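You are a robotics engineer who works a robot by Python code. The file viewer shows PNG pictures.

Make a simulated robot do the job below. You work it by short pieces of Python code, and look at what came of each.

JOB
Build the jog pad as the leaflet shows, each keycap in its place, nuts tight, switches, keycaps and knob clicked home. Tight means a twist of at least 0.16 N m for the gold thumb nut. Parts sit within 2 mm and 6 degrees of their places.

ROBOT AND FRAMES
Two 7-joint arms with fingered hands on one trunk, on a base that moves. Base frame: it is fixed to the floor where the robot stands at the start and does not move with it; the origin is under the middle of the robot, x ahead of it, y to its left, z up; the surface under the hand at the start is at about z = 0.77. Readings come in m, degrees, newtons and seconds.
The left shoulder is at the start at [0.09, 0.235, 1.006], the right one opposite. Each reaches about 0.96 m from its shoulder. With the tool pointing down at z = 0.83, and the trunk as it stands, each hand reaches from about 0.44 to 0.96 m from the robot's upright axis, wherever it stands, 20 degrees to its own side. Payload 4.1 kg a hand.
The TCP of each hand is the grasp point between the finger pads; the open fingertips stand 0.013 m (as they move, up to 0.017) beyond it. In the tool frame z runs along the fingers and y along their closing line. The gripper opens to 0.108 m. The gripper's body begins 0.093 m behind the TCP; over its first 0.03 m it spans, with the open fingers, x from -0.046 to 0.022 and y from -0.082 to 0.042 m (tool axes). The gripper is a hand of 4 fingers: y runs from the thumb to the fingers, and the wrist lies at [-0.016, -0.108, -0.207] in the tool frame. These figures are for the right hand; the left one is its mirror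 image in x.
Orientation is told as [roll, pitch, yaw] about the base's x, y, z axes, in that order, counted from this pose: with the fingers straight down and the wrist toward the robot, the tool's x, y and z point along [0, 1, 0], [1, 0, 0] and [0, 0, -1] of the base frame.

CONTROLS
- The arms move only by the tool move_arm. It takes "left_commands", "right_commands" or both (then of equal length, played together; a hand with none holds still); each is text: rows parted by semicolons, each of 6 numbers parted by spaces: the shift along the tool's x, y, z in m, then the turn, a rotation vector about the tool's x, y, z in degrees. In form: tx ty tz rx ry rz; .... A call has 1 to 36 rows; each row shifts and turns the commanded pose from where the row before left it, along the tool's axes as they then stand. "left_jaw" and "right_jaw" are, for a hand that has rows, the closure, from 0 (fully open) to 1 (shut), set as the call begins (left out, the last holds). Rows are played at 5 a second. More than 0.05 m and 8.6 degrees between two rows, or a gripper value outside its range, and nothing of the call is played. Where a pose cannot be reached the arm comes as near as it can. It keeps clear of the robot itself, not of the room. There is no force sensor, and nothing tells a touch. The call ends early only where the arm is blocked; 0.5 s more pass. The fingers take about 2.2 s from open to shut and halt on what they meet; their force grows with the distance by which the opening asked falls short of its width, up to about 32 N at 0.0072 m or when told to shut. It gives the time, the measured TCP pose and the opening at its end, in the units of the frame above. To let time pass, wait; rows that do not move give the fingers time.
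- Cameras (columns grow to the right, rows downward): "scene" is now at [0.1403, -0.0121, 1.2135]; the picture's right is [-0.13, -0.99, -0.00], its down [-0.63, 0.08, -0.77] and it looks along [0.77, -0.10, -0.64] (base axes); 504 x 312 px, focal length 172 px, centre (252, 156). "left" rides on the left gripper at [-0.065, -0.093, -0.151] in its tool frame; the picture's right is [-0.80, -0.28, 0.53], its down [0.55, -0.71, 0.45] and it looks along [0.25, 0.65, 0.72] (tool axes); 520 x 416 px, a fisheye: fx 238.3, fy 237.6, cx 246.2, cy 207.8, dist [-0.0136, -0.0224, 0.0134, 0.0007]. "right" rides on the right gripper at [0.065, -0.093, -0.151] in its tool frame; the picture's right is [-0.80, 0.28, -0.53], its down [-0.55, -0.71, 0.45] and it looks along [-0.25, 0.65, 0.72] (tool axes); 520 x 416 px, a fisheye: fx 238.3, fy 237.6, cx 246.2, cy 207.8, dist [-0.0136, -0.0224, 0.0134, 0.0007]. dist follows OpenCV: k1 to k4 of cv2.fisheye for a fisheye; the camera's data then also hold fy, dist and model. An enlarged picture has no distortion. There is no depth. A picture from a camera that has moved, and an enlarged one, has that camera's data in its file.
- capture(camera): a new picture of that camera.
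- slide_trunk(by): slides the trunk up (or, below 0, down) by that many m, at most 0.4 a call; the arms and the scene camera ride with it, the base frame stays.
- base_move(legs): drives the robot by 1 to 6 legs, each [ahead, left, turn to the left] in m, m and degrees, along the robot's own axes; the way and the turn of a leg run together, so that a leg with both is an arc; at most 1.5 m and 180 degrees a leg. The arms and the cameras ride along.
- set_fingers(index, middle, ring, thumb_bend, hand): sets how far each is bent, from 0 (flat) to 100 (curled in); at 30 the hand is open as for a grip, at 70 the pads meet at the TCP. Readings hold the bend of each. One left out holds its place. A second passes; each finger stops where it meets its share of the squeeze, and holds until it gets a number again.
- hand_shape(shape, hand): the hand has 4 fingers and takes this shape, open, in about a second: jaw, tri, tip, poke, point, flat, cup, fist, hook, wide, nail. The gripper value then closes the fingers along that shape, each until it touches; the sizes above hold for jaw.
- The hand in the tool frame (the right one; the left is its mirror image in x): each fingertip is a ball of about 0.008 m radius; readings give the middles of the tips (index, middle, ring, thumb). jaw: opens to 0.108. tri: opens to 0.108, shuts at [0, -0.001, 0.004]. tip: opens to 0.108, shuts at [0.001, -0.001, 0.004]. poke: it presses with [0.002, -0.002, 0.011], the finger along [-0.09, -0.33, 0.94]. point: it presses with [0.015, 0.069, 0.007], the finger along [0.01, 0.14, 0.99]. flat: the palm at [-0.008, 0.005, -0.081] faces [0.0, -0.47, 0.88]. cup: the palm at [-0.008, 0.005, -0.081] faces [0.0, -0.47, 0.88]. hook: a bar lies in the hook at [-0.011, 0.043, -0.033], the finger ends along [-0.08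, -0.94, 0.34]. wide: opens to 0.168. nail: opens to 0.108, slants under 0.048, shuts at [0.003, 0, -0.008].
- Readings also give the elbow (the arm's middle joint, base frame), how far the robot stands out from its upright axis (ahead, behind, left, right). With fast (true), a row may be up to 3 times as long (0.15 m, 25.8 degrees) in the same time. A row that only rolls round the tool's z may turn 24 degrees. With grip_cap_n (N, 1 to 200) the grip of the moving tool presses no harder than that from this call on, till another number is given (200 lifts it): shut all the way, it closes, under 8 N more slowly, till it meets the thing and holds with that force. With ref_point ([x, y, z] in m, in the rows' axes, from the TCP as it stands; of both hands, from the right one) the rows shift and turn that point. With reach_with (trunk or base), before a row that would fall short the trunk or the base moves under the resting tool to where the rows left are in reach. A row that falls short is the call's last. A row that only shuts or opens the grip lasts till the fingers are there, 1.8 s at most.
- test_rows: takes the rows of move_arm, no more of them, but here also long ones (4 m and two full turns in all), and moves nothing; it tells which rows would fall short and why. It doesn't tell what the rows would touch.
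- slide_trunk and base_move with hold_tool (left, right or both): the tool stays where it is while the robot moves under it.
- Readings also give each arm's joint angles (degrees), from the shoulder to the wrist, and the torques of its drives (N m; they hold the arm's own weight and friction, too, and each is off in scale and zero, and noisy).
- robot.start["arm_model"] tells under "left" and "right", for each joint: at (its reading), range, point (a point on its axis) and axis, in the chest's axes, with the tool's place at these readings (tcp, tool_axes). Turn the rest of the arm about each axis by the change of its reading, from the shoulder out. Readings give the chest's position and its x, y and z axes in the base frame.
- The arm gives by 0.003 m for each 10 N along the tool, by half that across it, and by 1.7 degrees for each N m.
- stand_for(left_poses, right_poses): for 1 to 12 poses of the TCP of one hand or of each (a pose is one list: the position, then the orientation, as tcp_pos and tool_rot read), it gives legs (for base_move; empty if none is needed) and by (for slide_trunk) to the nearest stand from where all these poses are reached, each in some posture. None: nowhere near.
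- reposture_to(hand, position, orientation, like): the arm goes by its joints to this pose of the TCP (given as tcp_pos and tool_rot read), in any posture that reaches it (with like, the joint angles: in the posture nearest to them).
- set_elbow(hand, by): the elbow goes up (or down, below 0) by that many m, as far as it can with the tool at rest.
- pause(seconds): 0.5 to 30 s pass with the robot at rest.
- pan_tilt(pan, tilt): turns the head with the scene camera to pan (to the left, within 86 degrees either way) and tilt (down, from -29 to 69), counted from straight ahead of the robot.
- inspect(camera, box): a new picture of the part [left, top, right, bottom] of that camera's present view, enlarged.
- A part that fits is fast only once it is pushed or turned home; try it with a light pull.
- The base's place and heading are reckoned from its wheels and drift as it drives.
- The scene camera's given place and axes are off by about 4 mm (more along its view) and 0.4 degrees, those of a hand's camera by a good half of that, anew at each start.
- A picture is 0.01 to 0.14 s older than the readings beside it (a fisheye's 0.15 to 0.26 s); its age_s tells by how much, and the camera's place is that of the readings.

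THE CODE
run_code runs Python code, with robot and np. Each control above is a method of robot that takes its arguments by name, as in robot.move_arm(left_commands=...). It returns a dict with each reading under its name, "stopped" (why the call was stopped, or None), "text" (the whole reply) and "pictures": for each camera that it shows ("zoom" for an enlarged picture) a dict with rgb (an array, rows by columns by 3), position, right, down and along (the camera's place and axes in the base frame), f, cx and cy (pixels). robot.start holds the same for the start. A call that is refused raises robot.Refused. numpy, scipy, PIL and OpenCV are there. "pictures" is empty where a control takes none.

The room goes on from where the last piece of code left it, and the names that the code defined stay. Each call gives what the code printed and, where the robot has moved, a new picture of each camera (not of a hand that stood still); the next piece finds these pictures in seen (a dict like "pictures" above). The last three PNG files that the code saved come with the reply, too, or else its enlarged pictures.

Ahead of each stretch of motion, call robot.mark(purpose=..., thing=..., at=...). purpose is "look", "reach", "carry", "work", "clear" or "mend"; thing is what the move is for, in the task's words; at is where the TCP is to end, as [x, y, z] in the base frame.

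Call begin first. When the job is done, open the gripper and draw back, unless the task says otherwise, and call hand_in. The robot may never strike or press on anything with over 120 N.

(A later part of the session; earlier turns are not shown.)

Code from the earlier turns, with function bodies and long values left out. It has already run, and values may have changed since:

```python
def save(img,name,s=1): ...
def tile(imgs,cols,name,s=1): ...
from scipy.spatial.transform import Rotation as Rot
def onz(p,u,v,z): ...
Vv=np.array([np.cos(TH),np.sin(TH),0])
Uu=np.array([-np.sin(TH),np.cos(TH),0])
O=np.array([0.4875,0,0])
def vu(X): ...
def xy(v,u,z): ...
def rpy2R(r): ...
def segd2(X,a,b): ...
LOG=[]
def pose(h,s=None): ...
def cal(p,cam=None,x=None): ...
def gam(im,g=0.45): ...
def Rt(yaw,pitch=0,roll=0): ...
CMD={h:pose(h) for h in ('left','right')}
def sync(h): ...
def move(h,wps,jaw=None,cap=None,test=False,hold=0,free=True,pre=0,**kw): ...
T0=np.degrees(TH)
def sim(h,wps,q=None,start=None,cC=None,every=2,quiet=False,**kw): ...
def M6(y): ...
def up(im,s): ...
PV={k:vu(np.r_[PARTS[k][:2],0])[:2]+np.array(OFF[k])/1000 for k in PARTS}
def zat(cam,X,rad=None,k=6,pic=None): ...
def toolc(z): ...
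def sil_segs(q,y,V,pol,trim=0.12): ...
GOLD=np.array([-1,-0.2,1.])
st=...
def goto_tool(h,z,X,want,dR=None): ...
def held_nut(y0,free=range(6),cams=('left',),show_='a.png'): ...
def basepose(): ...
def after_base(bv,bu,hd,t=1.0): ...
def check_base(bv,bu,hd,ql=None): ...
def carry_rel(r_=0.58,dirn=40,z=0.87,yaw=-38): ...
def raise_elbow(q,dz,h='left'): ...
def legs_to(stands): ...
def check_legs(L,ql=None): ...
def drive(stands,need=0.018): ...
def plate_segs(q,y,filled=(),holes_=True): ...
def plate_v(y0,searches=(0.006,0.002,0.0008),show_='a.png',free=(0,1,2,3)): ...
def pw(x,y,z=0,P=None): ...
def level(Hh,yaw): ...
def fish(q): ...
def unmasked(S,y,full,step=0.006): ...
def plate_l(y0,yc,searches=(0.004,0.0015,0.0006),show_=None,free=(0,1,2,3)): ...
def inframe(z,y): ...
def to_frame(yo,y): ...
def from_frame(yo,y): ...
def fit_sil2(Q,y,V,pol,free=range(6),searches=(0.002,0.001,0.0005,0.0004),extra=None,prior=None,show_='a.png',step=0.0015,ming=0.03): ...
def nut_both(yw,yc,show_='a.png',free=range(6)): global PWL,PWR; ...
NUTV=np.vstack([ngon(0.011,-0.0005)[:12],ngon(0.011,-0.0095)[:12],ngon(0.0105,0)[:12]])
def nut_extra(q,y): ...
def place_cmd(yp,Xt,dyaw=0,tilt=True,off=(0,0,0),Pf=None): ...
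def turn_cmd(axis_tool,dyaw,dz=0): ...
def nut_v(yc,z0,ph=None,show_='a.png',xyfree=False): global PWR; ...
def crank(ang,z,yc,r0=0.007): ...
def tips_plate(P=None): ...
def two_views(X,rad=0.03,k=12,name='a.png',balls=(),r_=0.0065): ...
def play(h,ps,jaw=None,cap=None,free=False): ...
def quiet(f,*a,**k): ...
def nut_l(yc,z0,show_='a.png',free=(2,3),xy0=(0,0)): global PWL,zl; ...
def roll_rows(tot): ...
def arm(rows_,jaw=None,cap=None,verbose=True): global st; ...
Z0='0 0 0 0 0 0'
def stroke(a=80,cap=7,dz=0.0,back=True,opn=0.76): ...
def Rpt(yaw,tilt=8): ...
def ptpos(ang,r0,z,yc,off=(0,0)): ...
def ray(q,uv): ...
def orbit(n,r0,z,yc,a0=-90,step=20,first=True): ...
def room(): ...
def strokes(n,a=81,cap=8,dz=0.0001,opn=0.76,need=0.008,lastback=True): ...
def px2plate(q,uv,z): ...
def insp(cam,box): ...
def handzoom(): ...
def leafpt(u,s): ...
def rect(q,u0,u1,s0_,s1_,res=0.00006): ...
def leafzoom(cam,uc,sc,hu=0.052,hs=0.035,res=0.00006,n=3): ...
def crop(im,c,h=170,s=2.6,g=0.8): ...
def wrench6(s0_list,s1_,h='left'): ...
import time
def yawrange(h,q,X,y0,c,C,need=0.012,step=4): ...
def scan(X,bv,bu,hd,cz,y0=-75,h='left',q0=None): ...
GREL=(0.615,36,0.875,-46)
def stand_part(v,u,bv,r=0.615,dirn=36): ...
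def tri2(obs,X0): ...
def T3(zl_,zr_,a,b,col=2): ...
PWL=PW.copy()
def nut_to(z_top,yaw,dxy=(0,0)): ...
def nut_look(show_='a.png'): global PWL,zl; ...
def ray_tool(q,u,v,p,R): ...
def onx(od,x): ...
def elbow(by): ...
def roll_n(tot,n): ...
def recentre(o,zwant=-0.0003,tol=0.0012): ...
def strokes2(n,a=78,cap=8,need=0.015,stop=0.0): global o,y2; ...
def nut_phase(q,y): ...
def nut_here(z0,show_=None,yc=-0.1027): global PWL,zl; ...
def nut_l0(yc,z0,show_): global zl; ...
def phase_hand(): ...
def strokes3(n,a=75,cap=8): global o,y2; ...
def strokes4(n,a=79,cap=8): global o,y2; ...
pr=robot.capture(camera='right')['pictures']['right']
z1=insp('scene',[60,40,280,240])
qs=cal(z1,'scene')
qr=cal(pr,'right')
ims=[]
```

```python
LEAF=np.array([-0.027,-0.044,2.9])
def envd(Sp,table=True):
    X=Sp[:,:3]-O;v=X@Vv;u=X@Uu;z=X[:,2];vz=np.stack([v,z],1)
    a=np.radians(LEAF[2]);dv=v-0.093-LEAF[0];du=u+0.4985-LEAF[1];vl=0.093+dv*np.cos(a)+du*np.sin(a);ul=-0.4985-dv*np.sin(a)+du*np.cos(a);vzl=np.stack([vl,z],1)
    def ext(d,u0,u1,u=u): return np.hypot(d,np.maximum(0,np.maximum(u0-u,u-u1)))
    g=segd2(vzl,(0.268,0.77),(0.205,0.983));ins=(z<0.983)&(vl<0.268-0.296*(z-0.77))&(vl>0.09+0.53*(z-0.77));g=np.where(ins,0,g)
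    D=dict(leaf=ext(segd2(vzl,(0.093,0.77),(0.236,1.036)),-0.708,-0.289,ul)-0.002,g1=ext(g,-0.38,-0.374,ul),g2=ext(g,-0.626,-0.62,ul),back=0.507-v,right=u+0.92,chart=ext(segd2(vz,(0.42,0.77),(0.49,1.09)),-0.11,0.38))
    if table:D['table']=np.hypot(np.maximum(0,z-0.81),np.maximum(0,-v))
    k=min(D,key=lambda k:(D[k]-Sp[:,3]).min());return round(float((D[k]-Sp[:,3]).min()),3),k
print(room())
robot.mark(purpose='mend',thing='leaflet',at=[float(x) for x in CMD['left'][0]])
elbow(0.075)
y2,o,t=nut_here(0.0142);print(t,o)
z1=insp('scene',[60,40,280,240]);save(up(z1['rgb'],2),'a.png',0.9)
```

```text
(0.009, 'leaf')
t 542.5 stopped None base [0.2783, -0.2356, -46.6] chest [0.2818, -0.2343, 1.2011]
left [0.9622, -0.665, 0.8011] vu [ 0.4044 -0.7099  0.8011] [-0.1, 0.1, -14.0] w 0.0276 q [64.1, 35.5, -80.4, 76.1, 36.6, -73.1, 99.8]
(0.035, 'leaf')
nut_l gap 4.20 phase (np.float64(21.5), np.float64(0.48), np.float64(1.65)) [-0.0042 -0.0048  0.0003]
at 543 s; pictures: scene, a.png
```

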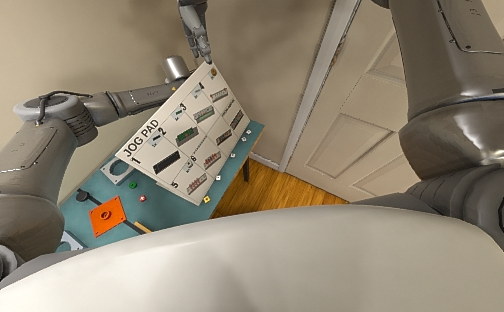

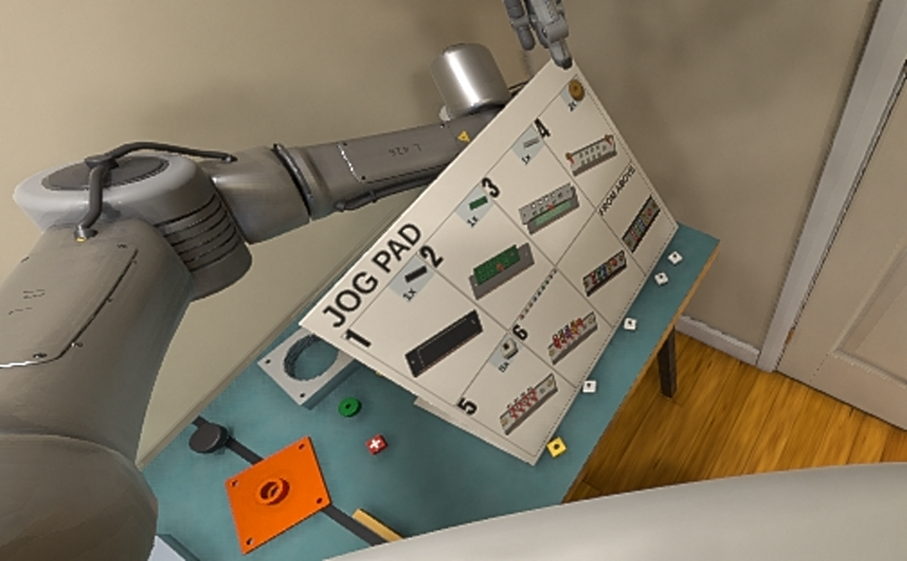

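```python
robot.mark(purpose='work',thing='second gold thumb nut',at=[float(x) for x in CMD['left'][0]])
recentre(o+[0.0005,0,0],zwant=0.0)
H=[]
arm(Z0,1.0,30);time.sleep(0.3);H.append(handzoom());s_g=st
arm('0 0 0 0 0 5; 0 0 0 0 0 6; 0 0 0 0 0 4');time.sleep(0.3);H.append(handzoom());print(room(),wrench6([s_g],st)[0])
tile([up(gam(x['rgb'],0.6),2) for x in H],2,'a.png',0.62)
```

```text
recentred [-3.7 -4.8  0.3]
t 544.8 None [0.9577, -0.6655, 0.7993] [0.0, 0.0, -14.0] w 0.0099 [65.0, 66.0, 99.0, 66.0] tq [-1.52, 1.22, 0.31] q [ 64  35 -80  76  36 -74 100]
t 546.0 None [0.9555, -0.6677, 0.7995] [0.2, -0.1, -28.7] w 0.0092 [65.0, 66.0, 100.0, 66.0] tq [-1.67, 1.27, 0.18] q [ 64  39 -82  80  36 -64  90]
(0.043, 'back') [ 0.61  1.67  0.44  0.03 -0.05  0.19]
at 546 s; pictures: scene, left, a.png
```

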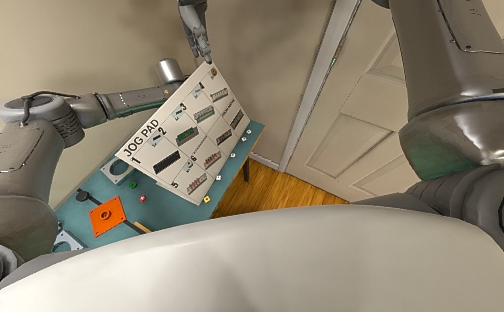

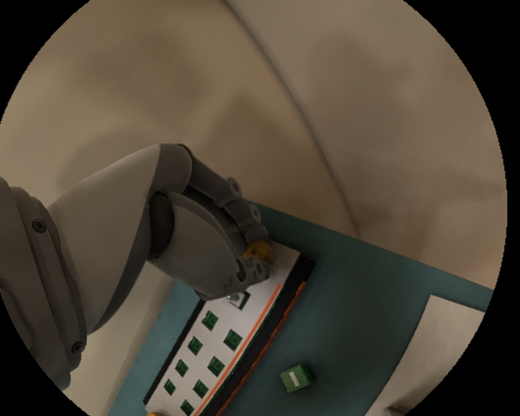

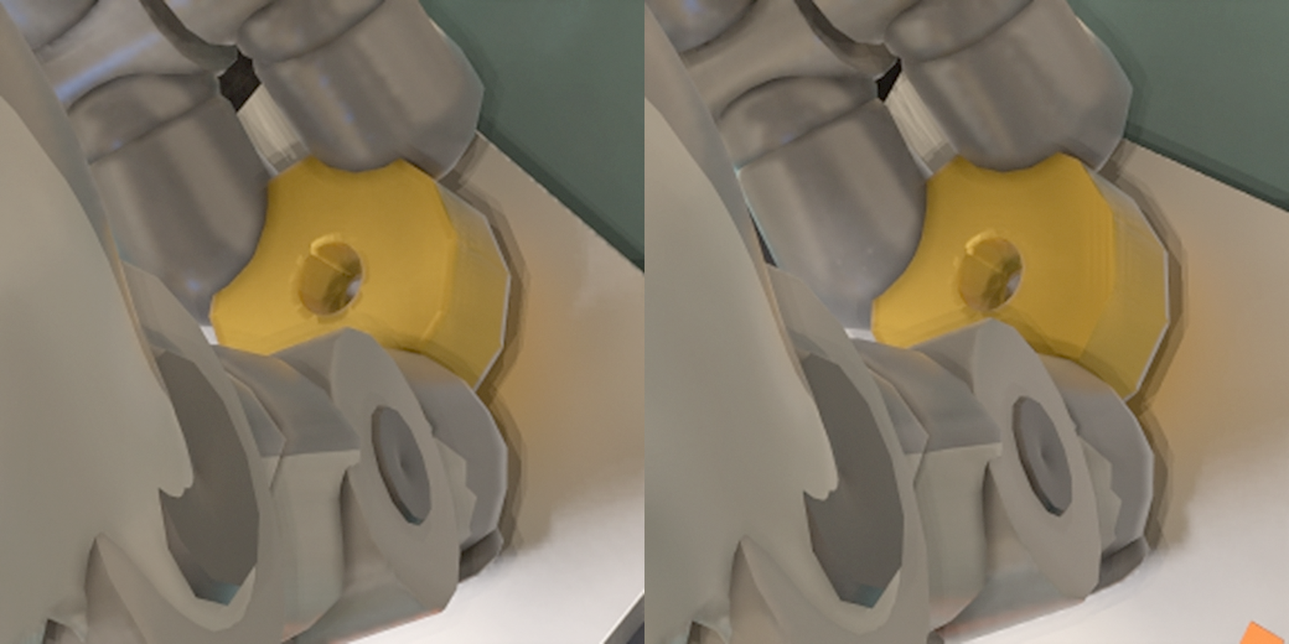

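```python
H=[H[-1]]
for i in range(2):
    arm('0 0 0 0 0 5; 0 0 0 0 0 6; 0 0 0 0 0 4');time.sleep(0.3);H.append(handzoom());print(room(),wrench6([s_g],st)[0])
sA=st
tile([up(gam(x['rgb'],0.6),2) for x in H],3,'a.png',0.62)
```

```text
t 547.0 None [0.956, -0.668, 0.7994] [0.3, -0.1, -43.5] w 0.0087 [65.0, 67.0, 100.0, 66.0] tq [-1.49, 1.15, 0.14] q [ 64  42 -83  81  38 -53  77]
(0.043, 'back') [ 1.22 -0.26  0.03  0.02 -0.05  0.19]
t 548.1 None [0.959, -0.6665, 0.8009] [-0.1, -0.4, -59.1] w 0.0081 [63.0, 71.0, 100.0, 66.0] tq [-1.52, 0.82, 0.36] q [ 66  45 -87  81  44 -40  62]
(0.049, 'back') [ 3.95 -0.08 -2.34  0.01 -0.18 -0.12]
at 548 s; pictures: scene, left, a.png
```

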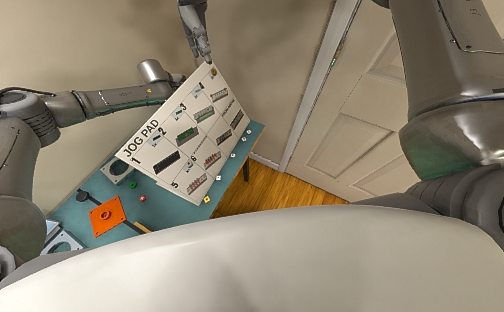

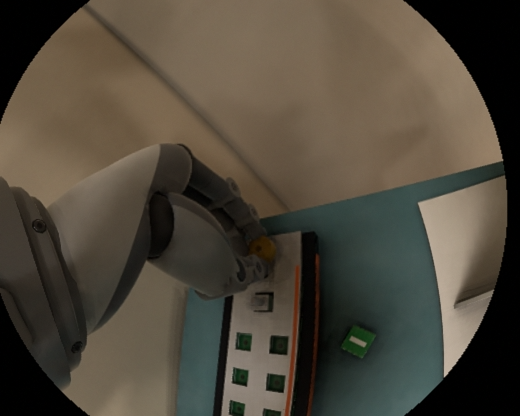

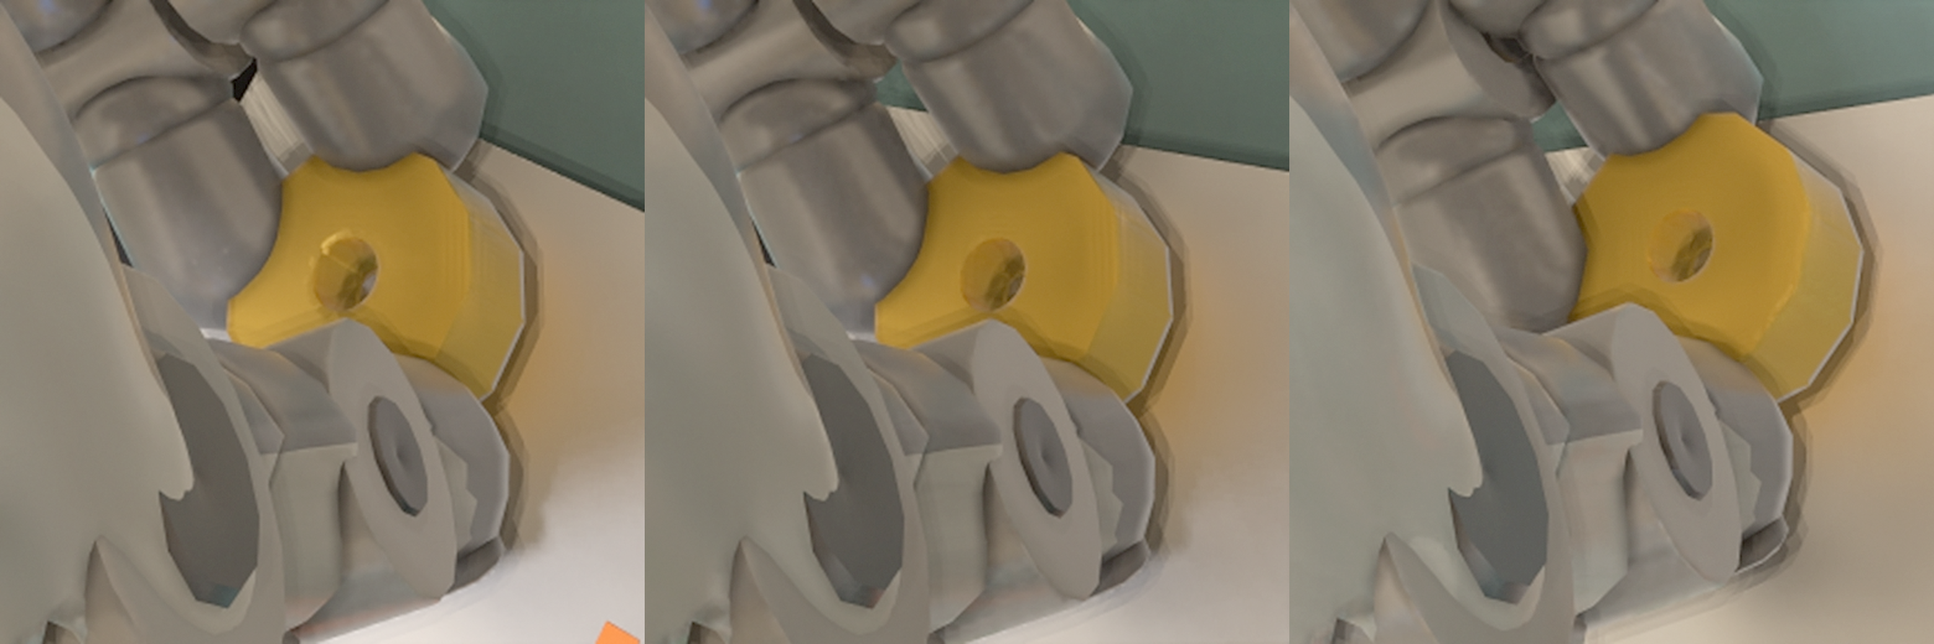

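```python
arm(Z0,0.72,8)
y2,o,t=nut_here(0.0140,'b.png');print(t,o,PWL)
PWR=PWL.copy();PWR[4:]=0
zr=zat('right',pw(0,-0.09,0.01,PWR),k=10);save(up(gam(zr['rgb'],0.6),2),'a.png',0.8)
```

```text
t 550.0 None [0.9569, -0.6677, 0.8011] [0.0, -0.4, -58.9] w 0.0296 [59.0, 59.0, 95.0, 59.0] tq [-1.02, 0.54, 0.13] q [ 66  45 -87  81  44 -40  62]
nut_l gap 4.31 phase (np.float64(7.5), np.float64(0.4), np.float64(1.7)) [-0.0079  0.0001  0.0006] [ 0.9403 -0.5681  0.7857  5.6315 -0.2079 -0.0614]
at 550 s; pictures: scene, left, b.png, a.png
```

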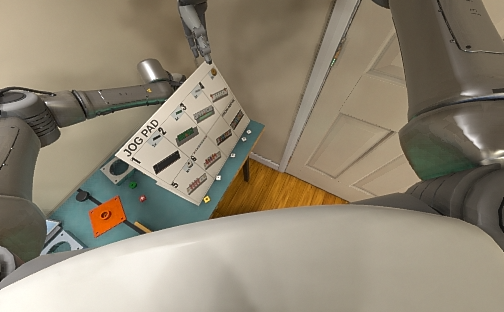

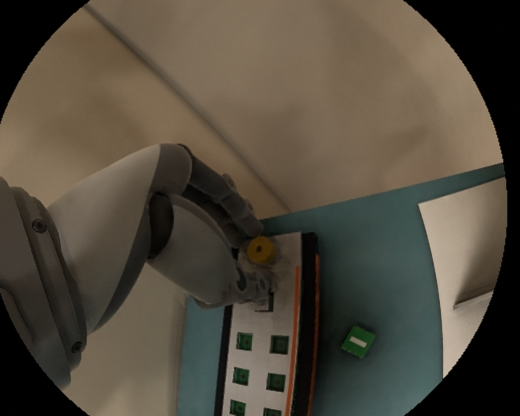

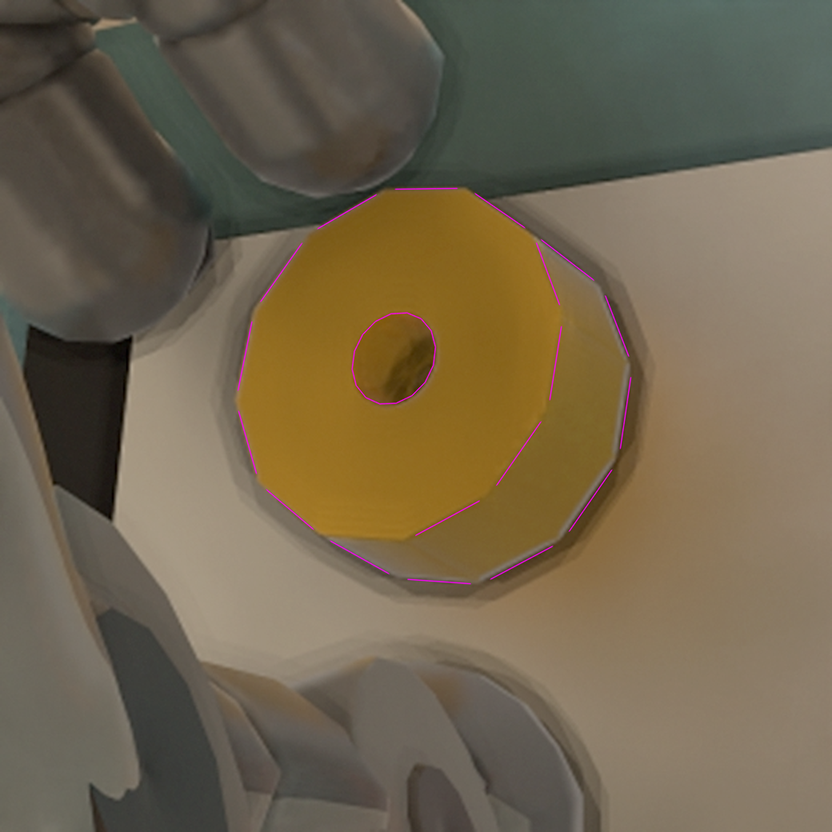

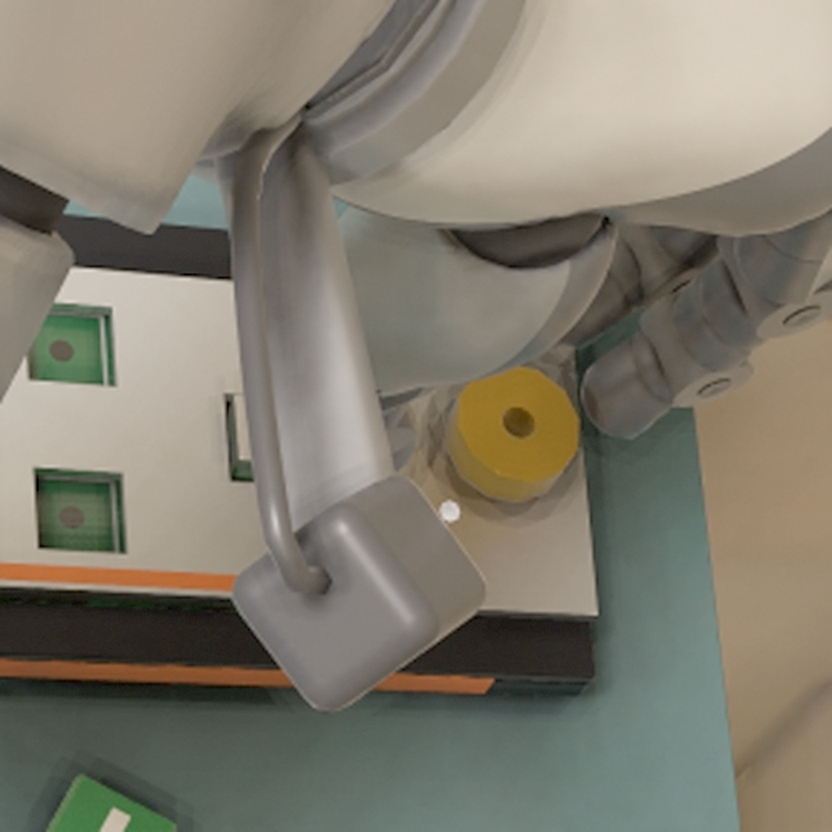

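```python
PWR=PWL.copy();PWR[4:]=0
PWR=plate_v(PWR,(0.006,0.002,0.0008),'b.png')
zl=zat('left',from_frame(y2,PWL)[:3]-[0,0,0.004],0.022);zr=zat('right',from_frame(y2,PWR)[:3],k=14)
y=fit_sil2([inframe(zl,PWL),inframe(zr,PWR)],y2,NUTV,GOLD,free=(0,1,2),extra=nut_extra,searches=(0.002,0.001,0.0005,0.0004));print(y)
print([np.round(vu(pw(x,yy,0,PWR)),3) for x,yy in ((0,0.1033),(0,-0.1027),(0,-0.118))])
qr=cal(robot.capture(camera='right')['pictures']['right'],'right')
z=zat('right',xy(0.38,-0.745,0.772),0.1);print([np.round(vu(onz(cal(z),*uv,0.772)),3) for uv in [(260,260)]]);save(up(z['rgb'],2),'c.png',0.8)
```

```text
efit [ 0.9413 -0.5699  0.7879  5.9092  0.      0.    ] n 149 inl 115 med 0.085
efit [ 0.0005 -0.1027  0.0133  7.5     0.      0.    ] n 110 inl 72 med 0.17
[ 0.0005 -0.1027  0.0133  7.5     0.      0.    ]
[array([ 0.393, -0.51 ,  0.788]), array([ 0.393, -0.716,  0.788]), array([ 0.393, -0.731,  0.788])]
[array([ 0.386, -0.741,  0.772])]
at 550 s; pictures: b.png, a.png, c.png
```

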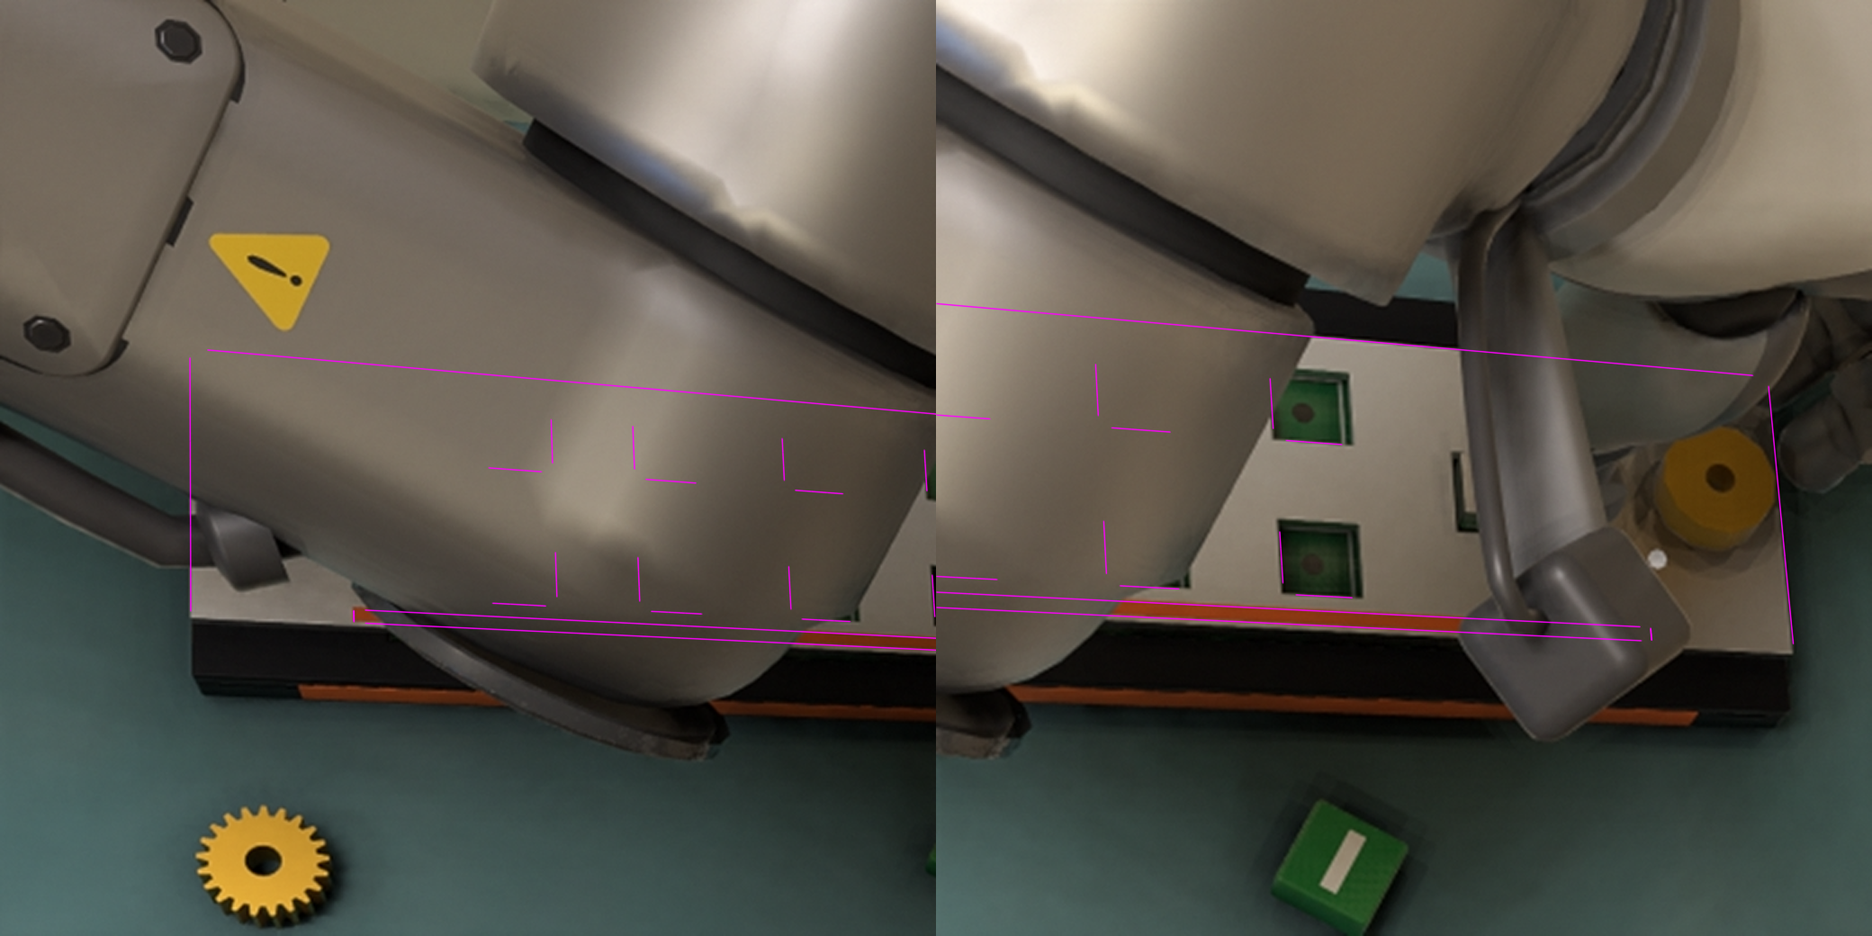

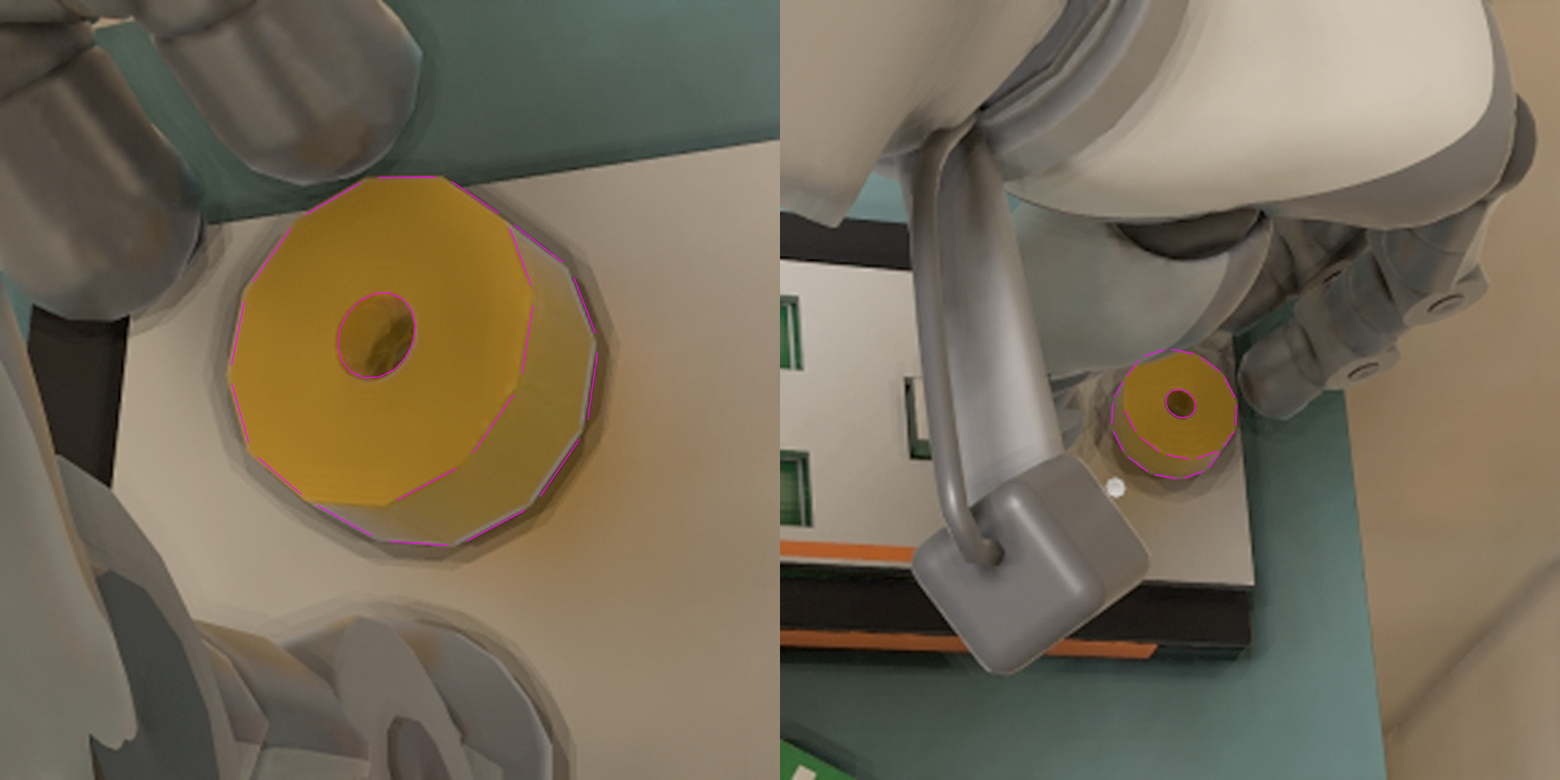

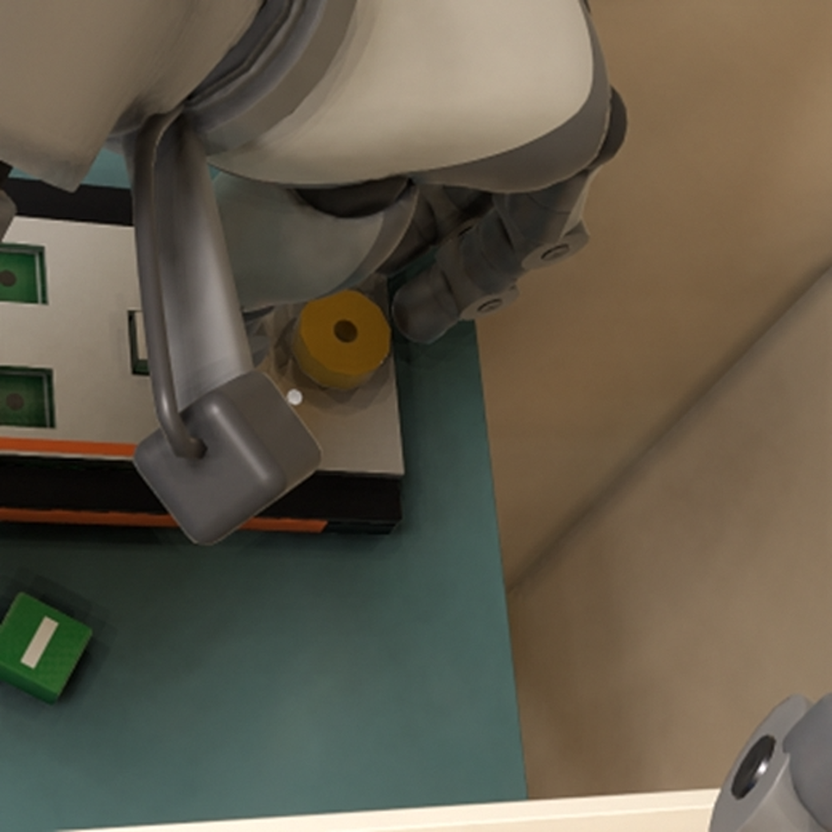

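```python
def plate_cam(yc):
    """the plate's axes as the hand camera sees them (free of the camera's pose noise)"""
    global PWL
    P=PWL.copy();P[4:]=0;P,_=quiet(plate_l,P,yc,(0.005,0.002,0.001));PWL,t=quiet(plate_l,P,yc,(0.001,0.0008,0.0005),None,range(6))
    z=zat('left',pose('left')[0],0.02);pt,Rt_=toolc(z);return Rt_.T@M6(PWL),Rt_.T@(pw(0,yc,0.0133,PWL)-pt)
def twist_test(yc,a=14):
    arm(Z0,1.0,30);s0_=st;R0_,o0=plate_cam(yc);h0=handzoom()
    n=int(np.ceil(a/5));arm('; '.join(['0 0 0 0 0 %.2f'%(a/n)]*n)+'; '+Z0);s1_=st;R1,o1=plate_cam(yc);h1=handzoom()
    arm(Z0,0.74,8);R2,o2=plate_cam(yc);h2=handzoom()
    g=Rot.from_matrix(R1@R2.T).as_rotvec(degrees=True);tot=Rot.from_matrix(R0_@R2.T).as_rotvec(degrees=True)
    print('spring-on deg',np.round(g,2),'-> %.2f N m'%(g[2]/1.7),'whole turn',np.round(tot,2),'shift mm',np.round((o2-o1)*1000,1),'by torques',wrench6([st],s1_)[0],'nut in tool',o0,o2)
    tile([up(gam(x['rgb'],0.6),2) for x in (h0,h1,h2)],3,'a.png',0.62)
recentre(o-[0.0008,0,0],zwant=0.0)
ph0=7.5
twist_test(-0.1027)
y2,o,t=nut_here(0.0138);print(t)
```

```text
recentred [-8.7  0.1  0.6]
t 552.1 None [0.9482, -0.6731, 0.8005] [0.0, -0.5, -59.0] w 0.011 [68.0, 65.0, 98.0, 65.0] tq [-1.24, 0.29, 0.07] q [ 66  44 -86  81  44 -41  62]
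t 553.4 None [0.9488, -0.6724, 0.8003] [-0.1, 0.0, -72.4] w 0.0111 [71.0, 64.0, 100.0, 66.0] tq [-1.51, 0.66, 0.0] q [ 68  45 -90  79  57 -31  43]
t 555.9 None [0.9499, -0.6723, 0.8005] [-0.1, -0.1, -73.0] w 0.0297 [60.0, 59.0, 95.0, 59.0] tq [-0.83, 0.75, 0.23] q [ 69  45 -90  79  57 -31  42]
spring-on deg [-0.01 -0.01  1.03] -> 0.60 N m whole turn [ 0.45 -0.47 15.95] shift mm [1.7 0.4 0.5] by torques [ 4.11  2.01 -1.97  0.   -0.01  0.16] nut in tool [ 0.0025  0.0005 -0.0002] [0.0084 0.0024 0.0007]
nut_l gap 4.70 phase (np.float64(3.0), np.float64(1.22), np.float64(1.94))
at 556 s; pictures: scene, left, a.png
```

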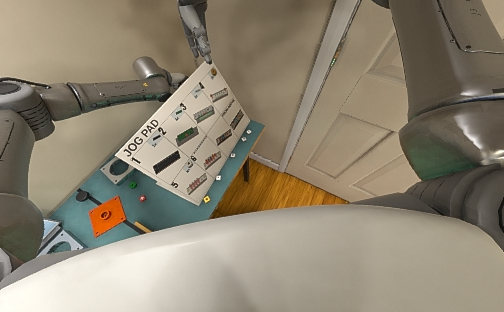

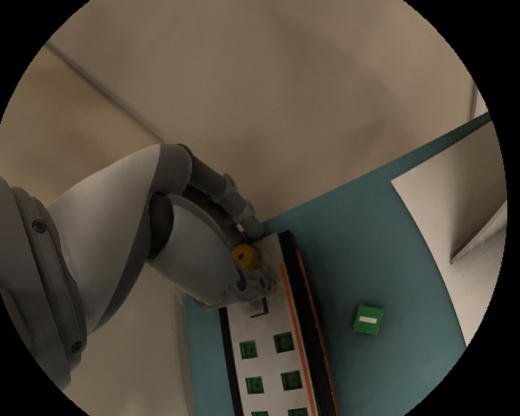

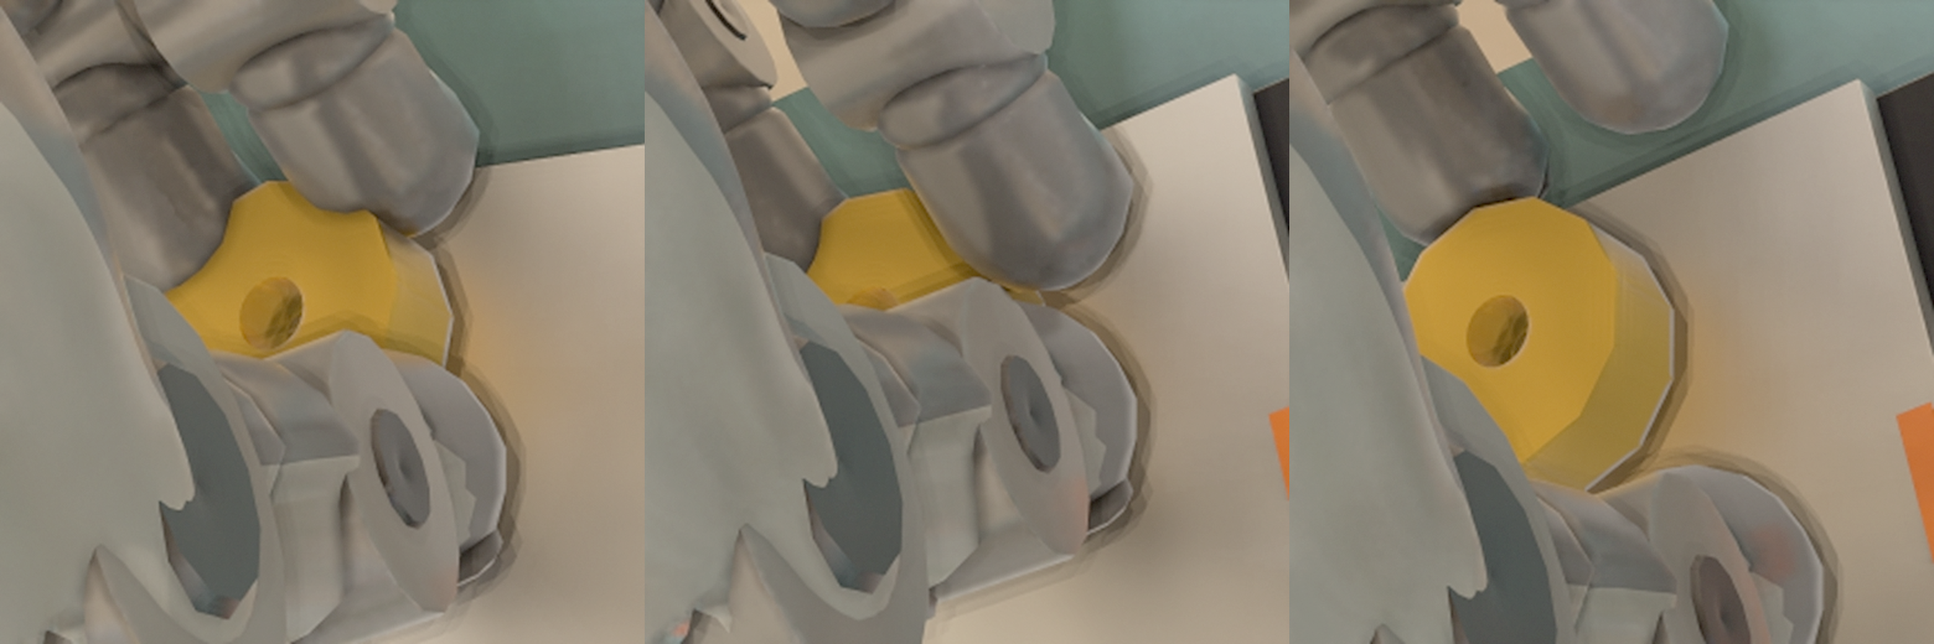

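```python
PW=PWL.copy();PW[4:]=0;PW[2]=0.788;print(PW);XA=pw(0,0.1033,0.0133)
pc,Rc=CMD['left']
w=[(pc+[0,0,0.028],None),(XA+[0,0,0.034],Rt(-50)),(XA+[0,0,0.018],Rt(-45))]
q,e=sim('left',w,v=0.035,w=6,blend=0.015,every=2)
```

```text
[ 0.9439 -0.5692  0.788   7.6607  0.      0.    ]
0 [ 0.393 -0.716  0.812] [ 70  46 -90  80  58 -33  43] ((0.086, 'leaf'), (0.074, 'back'), (0.062, 'back')) 
2 [ 0.393 -0.67   0.83 ] [ 67  53 -88  91  48 -39  56] ((0.072, 'back'), (0.083, 'back'), (0.059, 'back')) 
4 [ 0.393 -0.608  0.832] [ 62  61 -85 103  39 -44  67] ((0.061, 'back'), (0.094, 'back'), (0.056, 'back')) 
6 [ 0.393 -0.545  0.834] [ 57  68 -84 112  32 -48  76] ((0.053, 'chart'), (0.095, 'leaf'), (0.054, 'back')) 
8 [ 0.393 -0.51   0.824] [ 53  71 -82 116  27 -53  84] ((0.055, 'chart'), (0.084, 'leaf'), (0.052, 'back')) 
9 [ 0.393 -0.51   0.819] [ 52  70 -82 116  26 -54  85] ((0.055, 'chart'), (0.082, 'leaf'), (0.052, 'back')) 
rows 10 worst (0.052, 'back', 2, 8) end [ 52  70 -82 116  26 -54  85]
at 556 s; pictures: none, as the robot has not moved
```

```python
robot.mark(purpose='reach',thing='gold thumb nut',at=[float(x) for x in XA])
move('left',w,v=0.035,w=6,blend=0.015,free=False,hold=1);print(room())
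XY0=(0,0);y2,o,t=nut_here(0.0134,None,0.1033);print(t,o)
tg=goto_tool('left',zl,from_frame(y2,PWL)[:3],[0.0004,0.0,0.0])
move('left',[tg],v=0.008,free=False,hold=1)
y2,o,t=nut_here(0.0134,'a.png',0.1033);print(t,o)
```

```text
t 558.5 stopped None base [0.2783, -0.2356, -46.6] chest [0.2814, -0.2337, 1.1995]
left [0.9274, -0.4658, 0.8181] vu [ 0.3901 -0.5082  0.8181] [-0.2, -0.3, -45.0] w 0.0297 q [51.1, 70.5, -81.9, 116.2, 24.6, -53.3, 86.0]
  rows 11 err mm [-2.7  1.  -1.2] deg [-0.35 -0.07 -0.  ] [60.0, 59.0, 95.0, 59.0]
(0.055, 'back')
nut_l gap 3.51 phase (np.float64(16.0), np.float64(0.39), np.float64(1.77)) [0.0003 0.0035 0.0192]
t 560.2 stopped None base [0.2783, -0.2356, -46.6] chest [0.2815, -0.2339, 1.1995]
left [0.929, -0.4694, 0.7997] vu [ 0.3914 -0.512   0.7997] [-0.2, -0.3, -45.0] w 0.0297 q [49.5, 68.7, -81.9, 113.5, 22.9, -52.2, 86.2]
  rows 6 err mm [-3.5  0.1 -0.4] deg [-0.35 -0.07 -0.  ] [60.0, 59.0, 95.0, 59.0]
nut_l gap 3.56 phase (np.float64(16.5), np.float64(0.9), np.float64(1.93)) [ 0.0008 -0.0005 -0.0005]
at 560 s; pictures: scene, left, a.png
```

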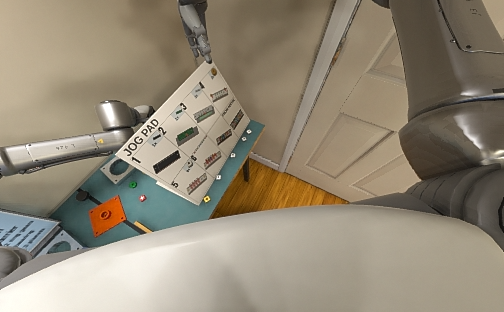

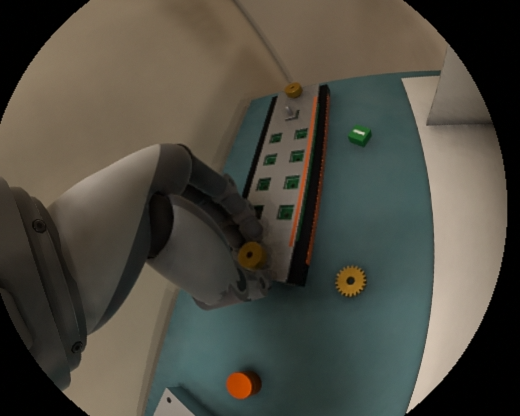

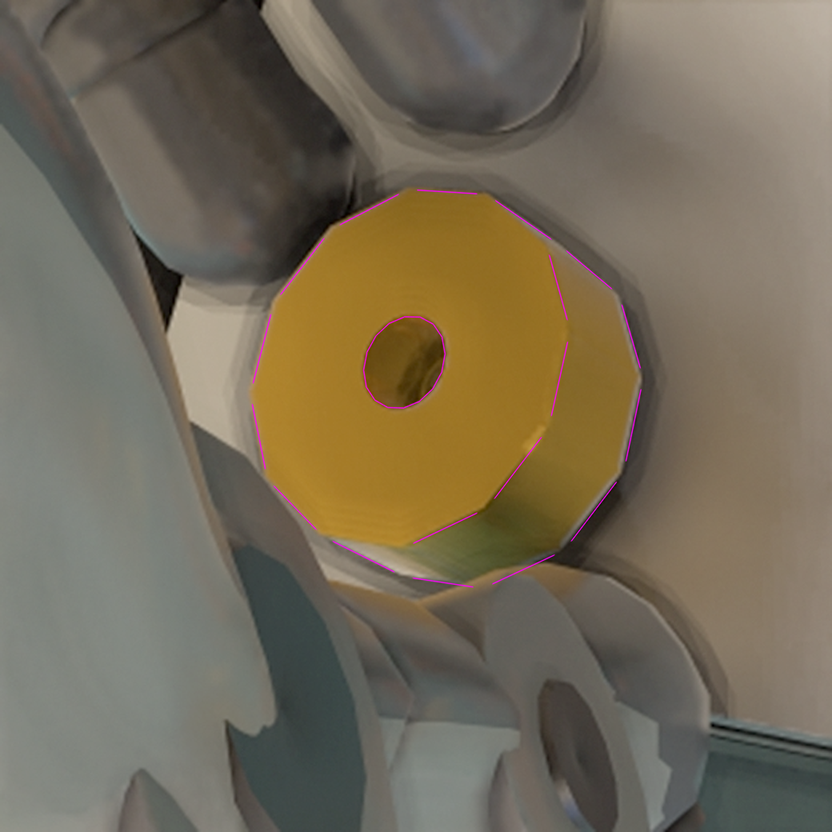

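```python
robot.mark(purpose='work',thing='gold thumb nut',at=[float(x) for x in CMD['left'][0]])
twist_test(0.1033,24)
y2,o,t=nut_here(0.0135,None,0.1033);print(t,o,PWL)
```

```text
t 561.3 None [0.9294, -0.4697, 0.7998] [-0.2, -0.4, -45.0] w 0.0175 [65.0, 64.0, 95.0, 62.0] tq [-0.87, 0.27, 0.22] q [ 50  69 -82 114  23 -52  86]
t 563.0 None [0.931, -0.4693, 0.799] [0.0, -0.1, -68.8] w 0.0118 [67.0, 67.0, 100.0, 64.0] tq [-1.18, 1.18, 0.22] q [ 54  72 -88 110  32 -31  62]
t 564.7 None [0.9304, -0.4692, 0.8004] [0.0, 0.1, -69.0] w 0.0303 [59.0, 59.0, 95.0, 59.0] tq [-0.85, 0.6, 0.27] q [ 54  72 -88 110  32 -31  62]
spring-on deg [-0.   -0.06  0.11] -> 0.07 N m whole turn [ 0.35  0.09 23.97] shift mm [ 0.8 -0.6  0.7] by torques [-1.91  0.43 -2.73  0.01  0.04  0.16] nut in tool [ 0.0007 -0.0007 -0.    ] [ 0.0007 -0.001   0.0004]
nut_l gap 3.30 phase (np.float64(16.0), np.float64(0.66), np.float64(1.85)) [ 0.0007 -0.001   0.0004] [ 0.9444 -0.5694  0.7873  7.695  -0.2603 -0.0355]
at 565 s; pictures: scene, left, a.png
```

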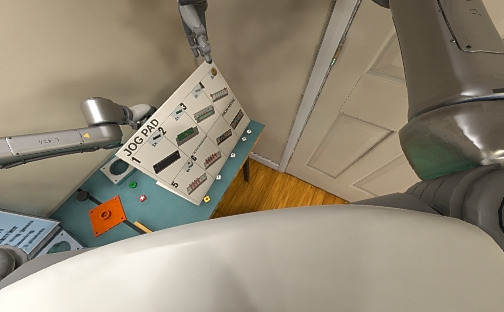

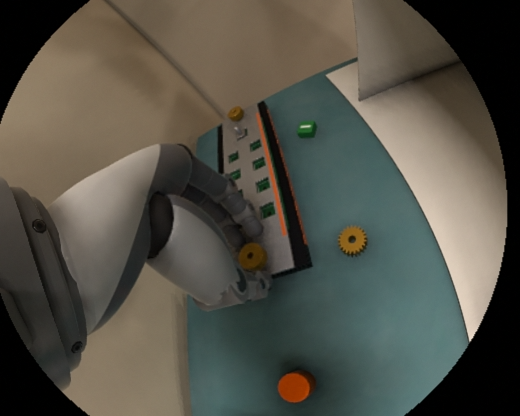

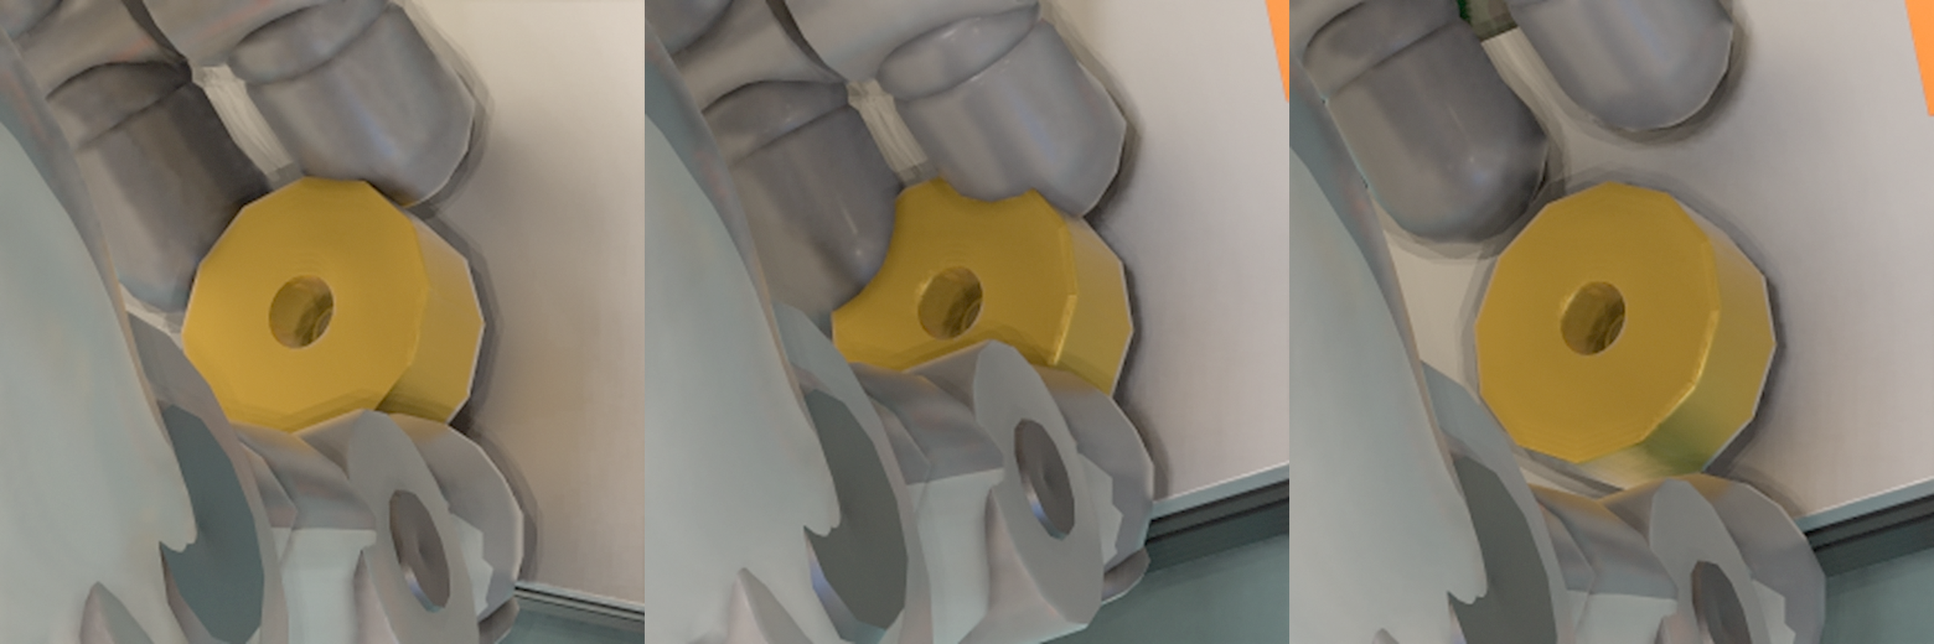

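```python
VIEW=(np.array(st['right_tcp_pos']),pose('right')[1]);QVIEW=np.array(st['right_joint angles']);sync('right');print(VIEW[0],vu(VIEW[0]),QVIEW)
def Rleaf(dyaw): return rpy2R([0,28.3,T0+dyaw])
Rg=Rleaf(2.5);print(Rg.T@Vv,Rg[:,2]@Vv,Rg[:,2])
G0=xy(0.2025,-0.535,1.018);G1=G0+xy(0.029,0.044,0)-xy(0,0,0)
wr=[(G0-0.075*Rg[:,2],Rg),(G0,Rg)]
q,e=sim('right',wr+[(G0+[0,0,0.006],Rg),(G1+[0,0,0.006],Rleaf(0)),(G1,Rleaf(0)),(G1-0.06*Rg[:,2],None),VIEW],every=2)
wl=[(CMD['left'][0]+[0,0,0.04],None),carry_rel(*GREL)]
sim('left',wl,quiet=True)
move('right',wr,test=True)
```

```text
[ 0.7086 -0.6208  1.1147] [ 0.1567 -0.6401  1.1147] [ 96.9  37.9 -69.6 108.   86.1 -86.3  74.6]
[-0.0436  0.8796 -0.4736] -0.47363698212144956 [-0.4691 -0.0688 -0.8805]
0 [ 0.162 -0.633  1.113] [ 97  37 -69 106  87 -86  72] ((0.103, 'right'), (0.24, 'right'), (0.078, 'leaf')) 
2 [ 0.187 -0.6    1.103] [ 98  30 -70 101  89 -86  61] ((0.124, 'right'), (0.258, 'leaf'), (0.057, 'leaf')) 
4 [ 0.215 -0.563  1.093] [ 99  22 -69  93  92 -86  47] ((0.155, 'right'), (0.244, 'leaf'), (0.043, 'leaf')) 
6 [ 0.23  -0.534  1.07 ] [ 99  16 -70  88  93 -86  37] ((0.179, 'right'), (0.222, 'leaf'), (0.026, 'leaf')) 
8 [ 0.212 -0.52   1.024] [ 95  17 -73  95  89 -83  43] ((0.168, 'right'), (0.176, 'leaf'), (-0.004, 'leaf')) 
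10 [ 0.249 -0.49   1.051] [100  12 -72  88  90 -84  49] ((0.198, 'leaf'), (0.203, 'leaf'), (0.031, 'leaf')) 
12 [ 0.231 -0.531  1.083] [100  19 -71  94  89 -85  59] ((0.169, 'right'), (0.233, 'leaf'), (0.038, 'leaf')) 
14 [ 0.194 -0.586  1.099] [ 98  29 -70 102  88 -85  68] ((0.128, 'right'), (0.252, 'leaf'), (0.051, 'leaf')) 
16 [ 0.162 -0.632  1.112] [ 97  37 -70 107  87 -86  73] ((0.103, 'right'), (0.242, 'right'), (0.078, 'leaf')) 
17 [ 0.157 -0.64   1.115] [ 97  38 -70 107  86 -86  74] ((0.099, 'right'), (0.235, 'right'), (0.082, 'leaf')) 
rows 18 worst (-0.007, 'leaf', 2, 7) end [ 97  38 -70 107  86 -86  74] 
rows 7 worst (0.056, 'back', 0, 0) end [  74   94 -109  129   61  -16   19] 
10 every row is in reach
at 565 s; pictures: scene
```

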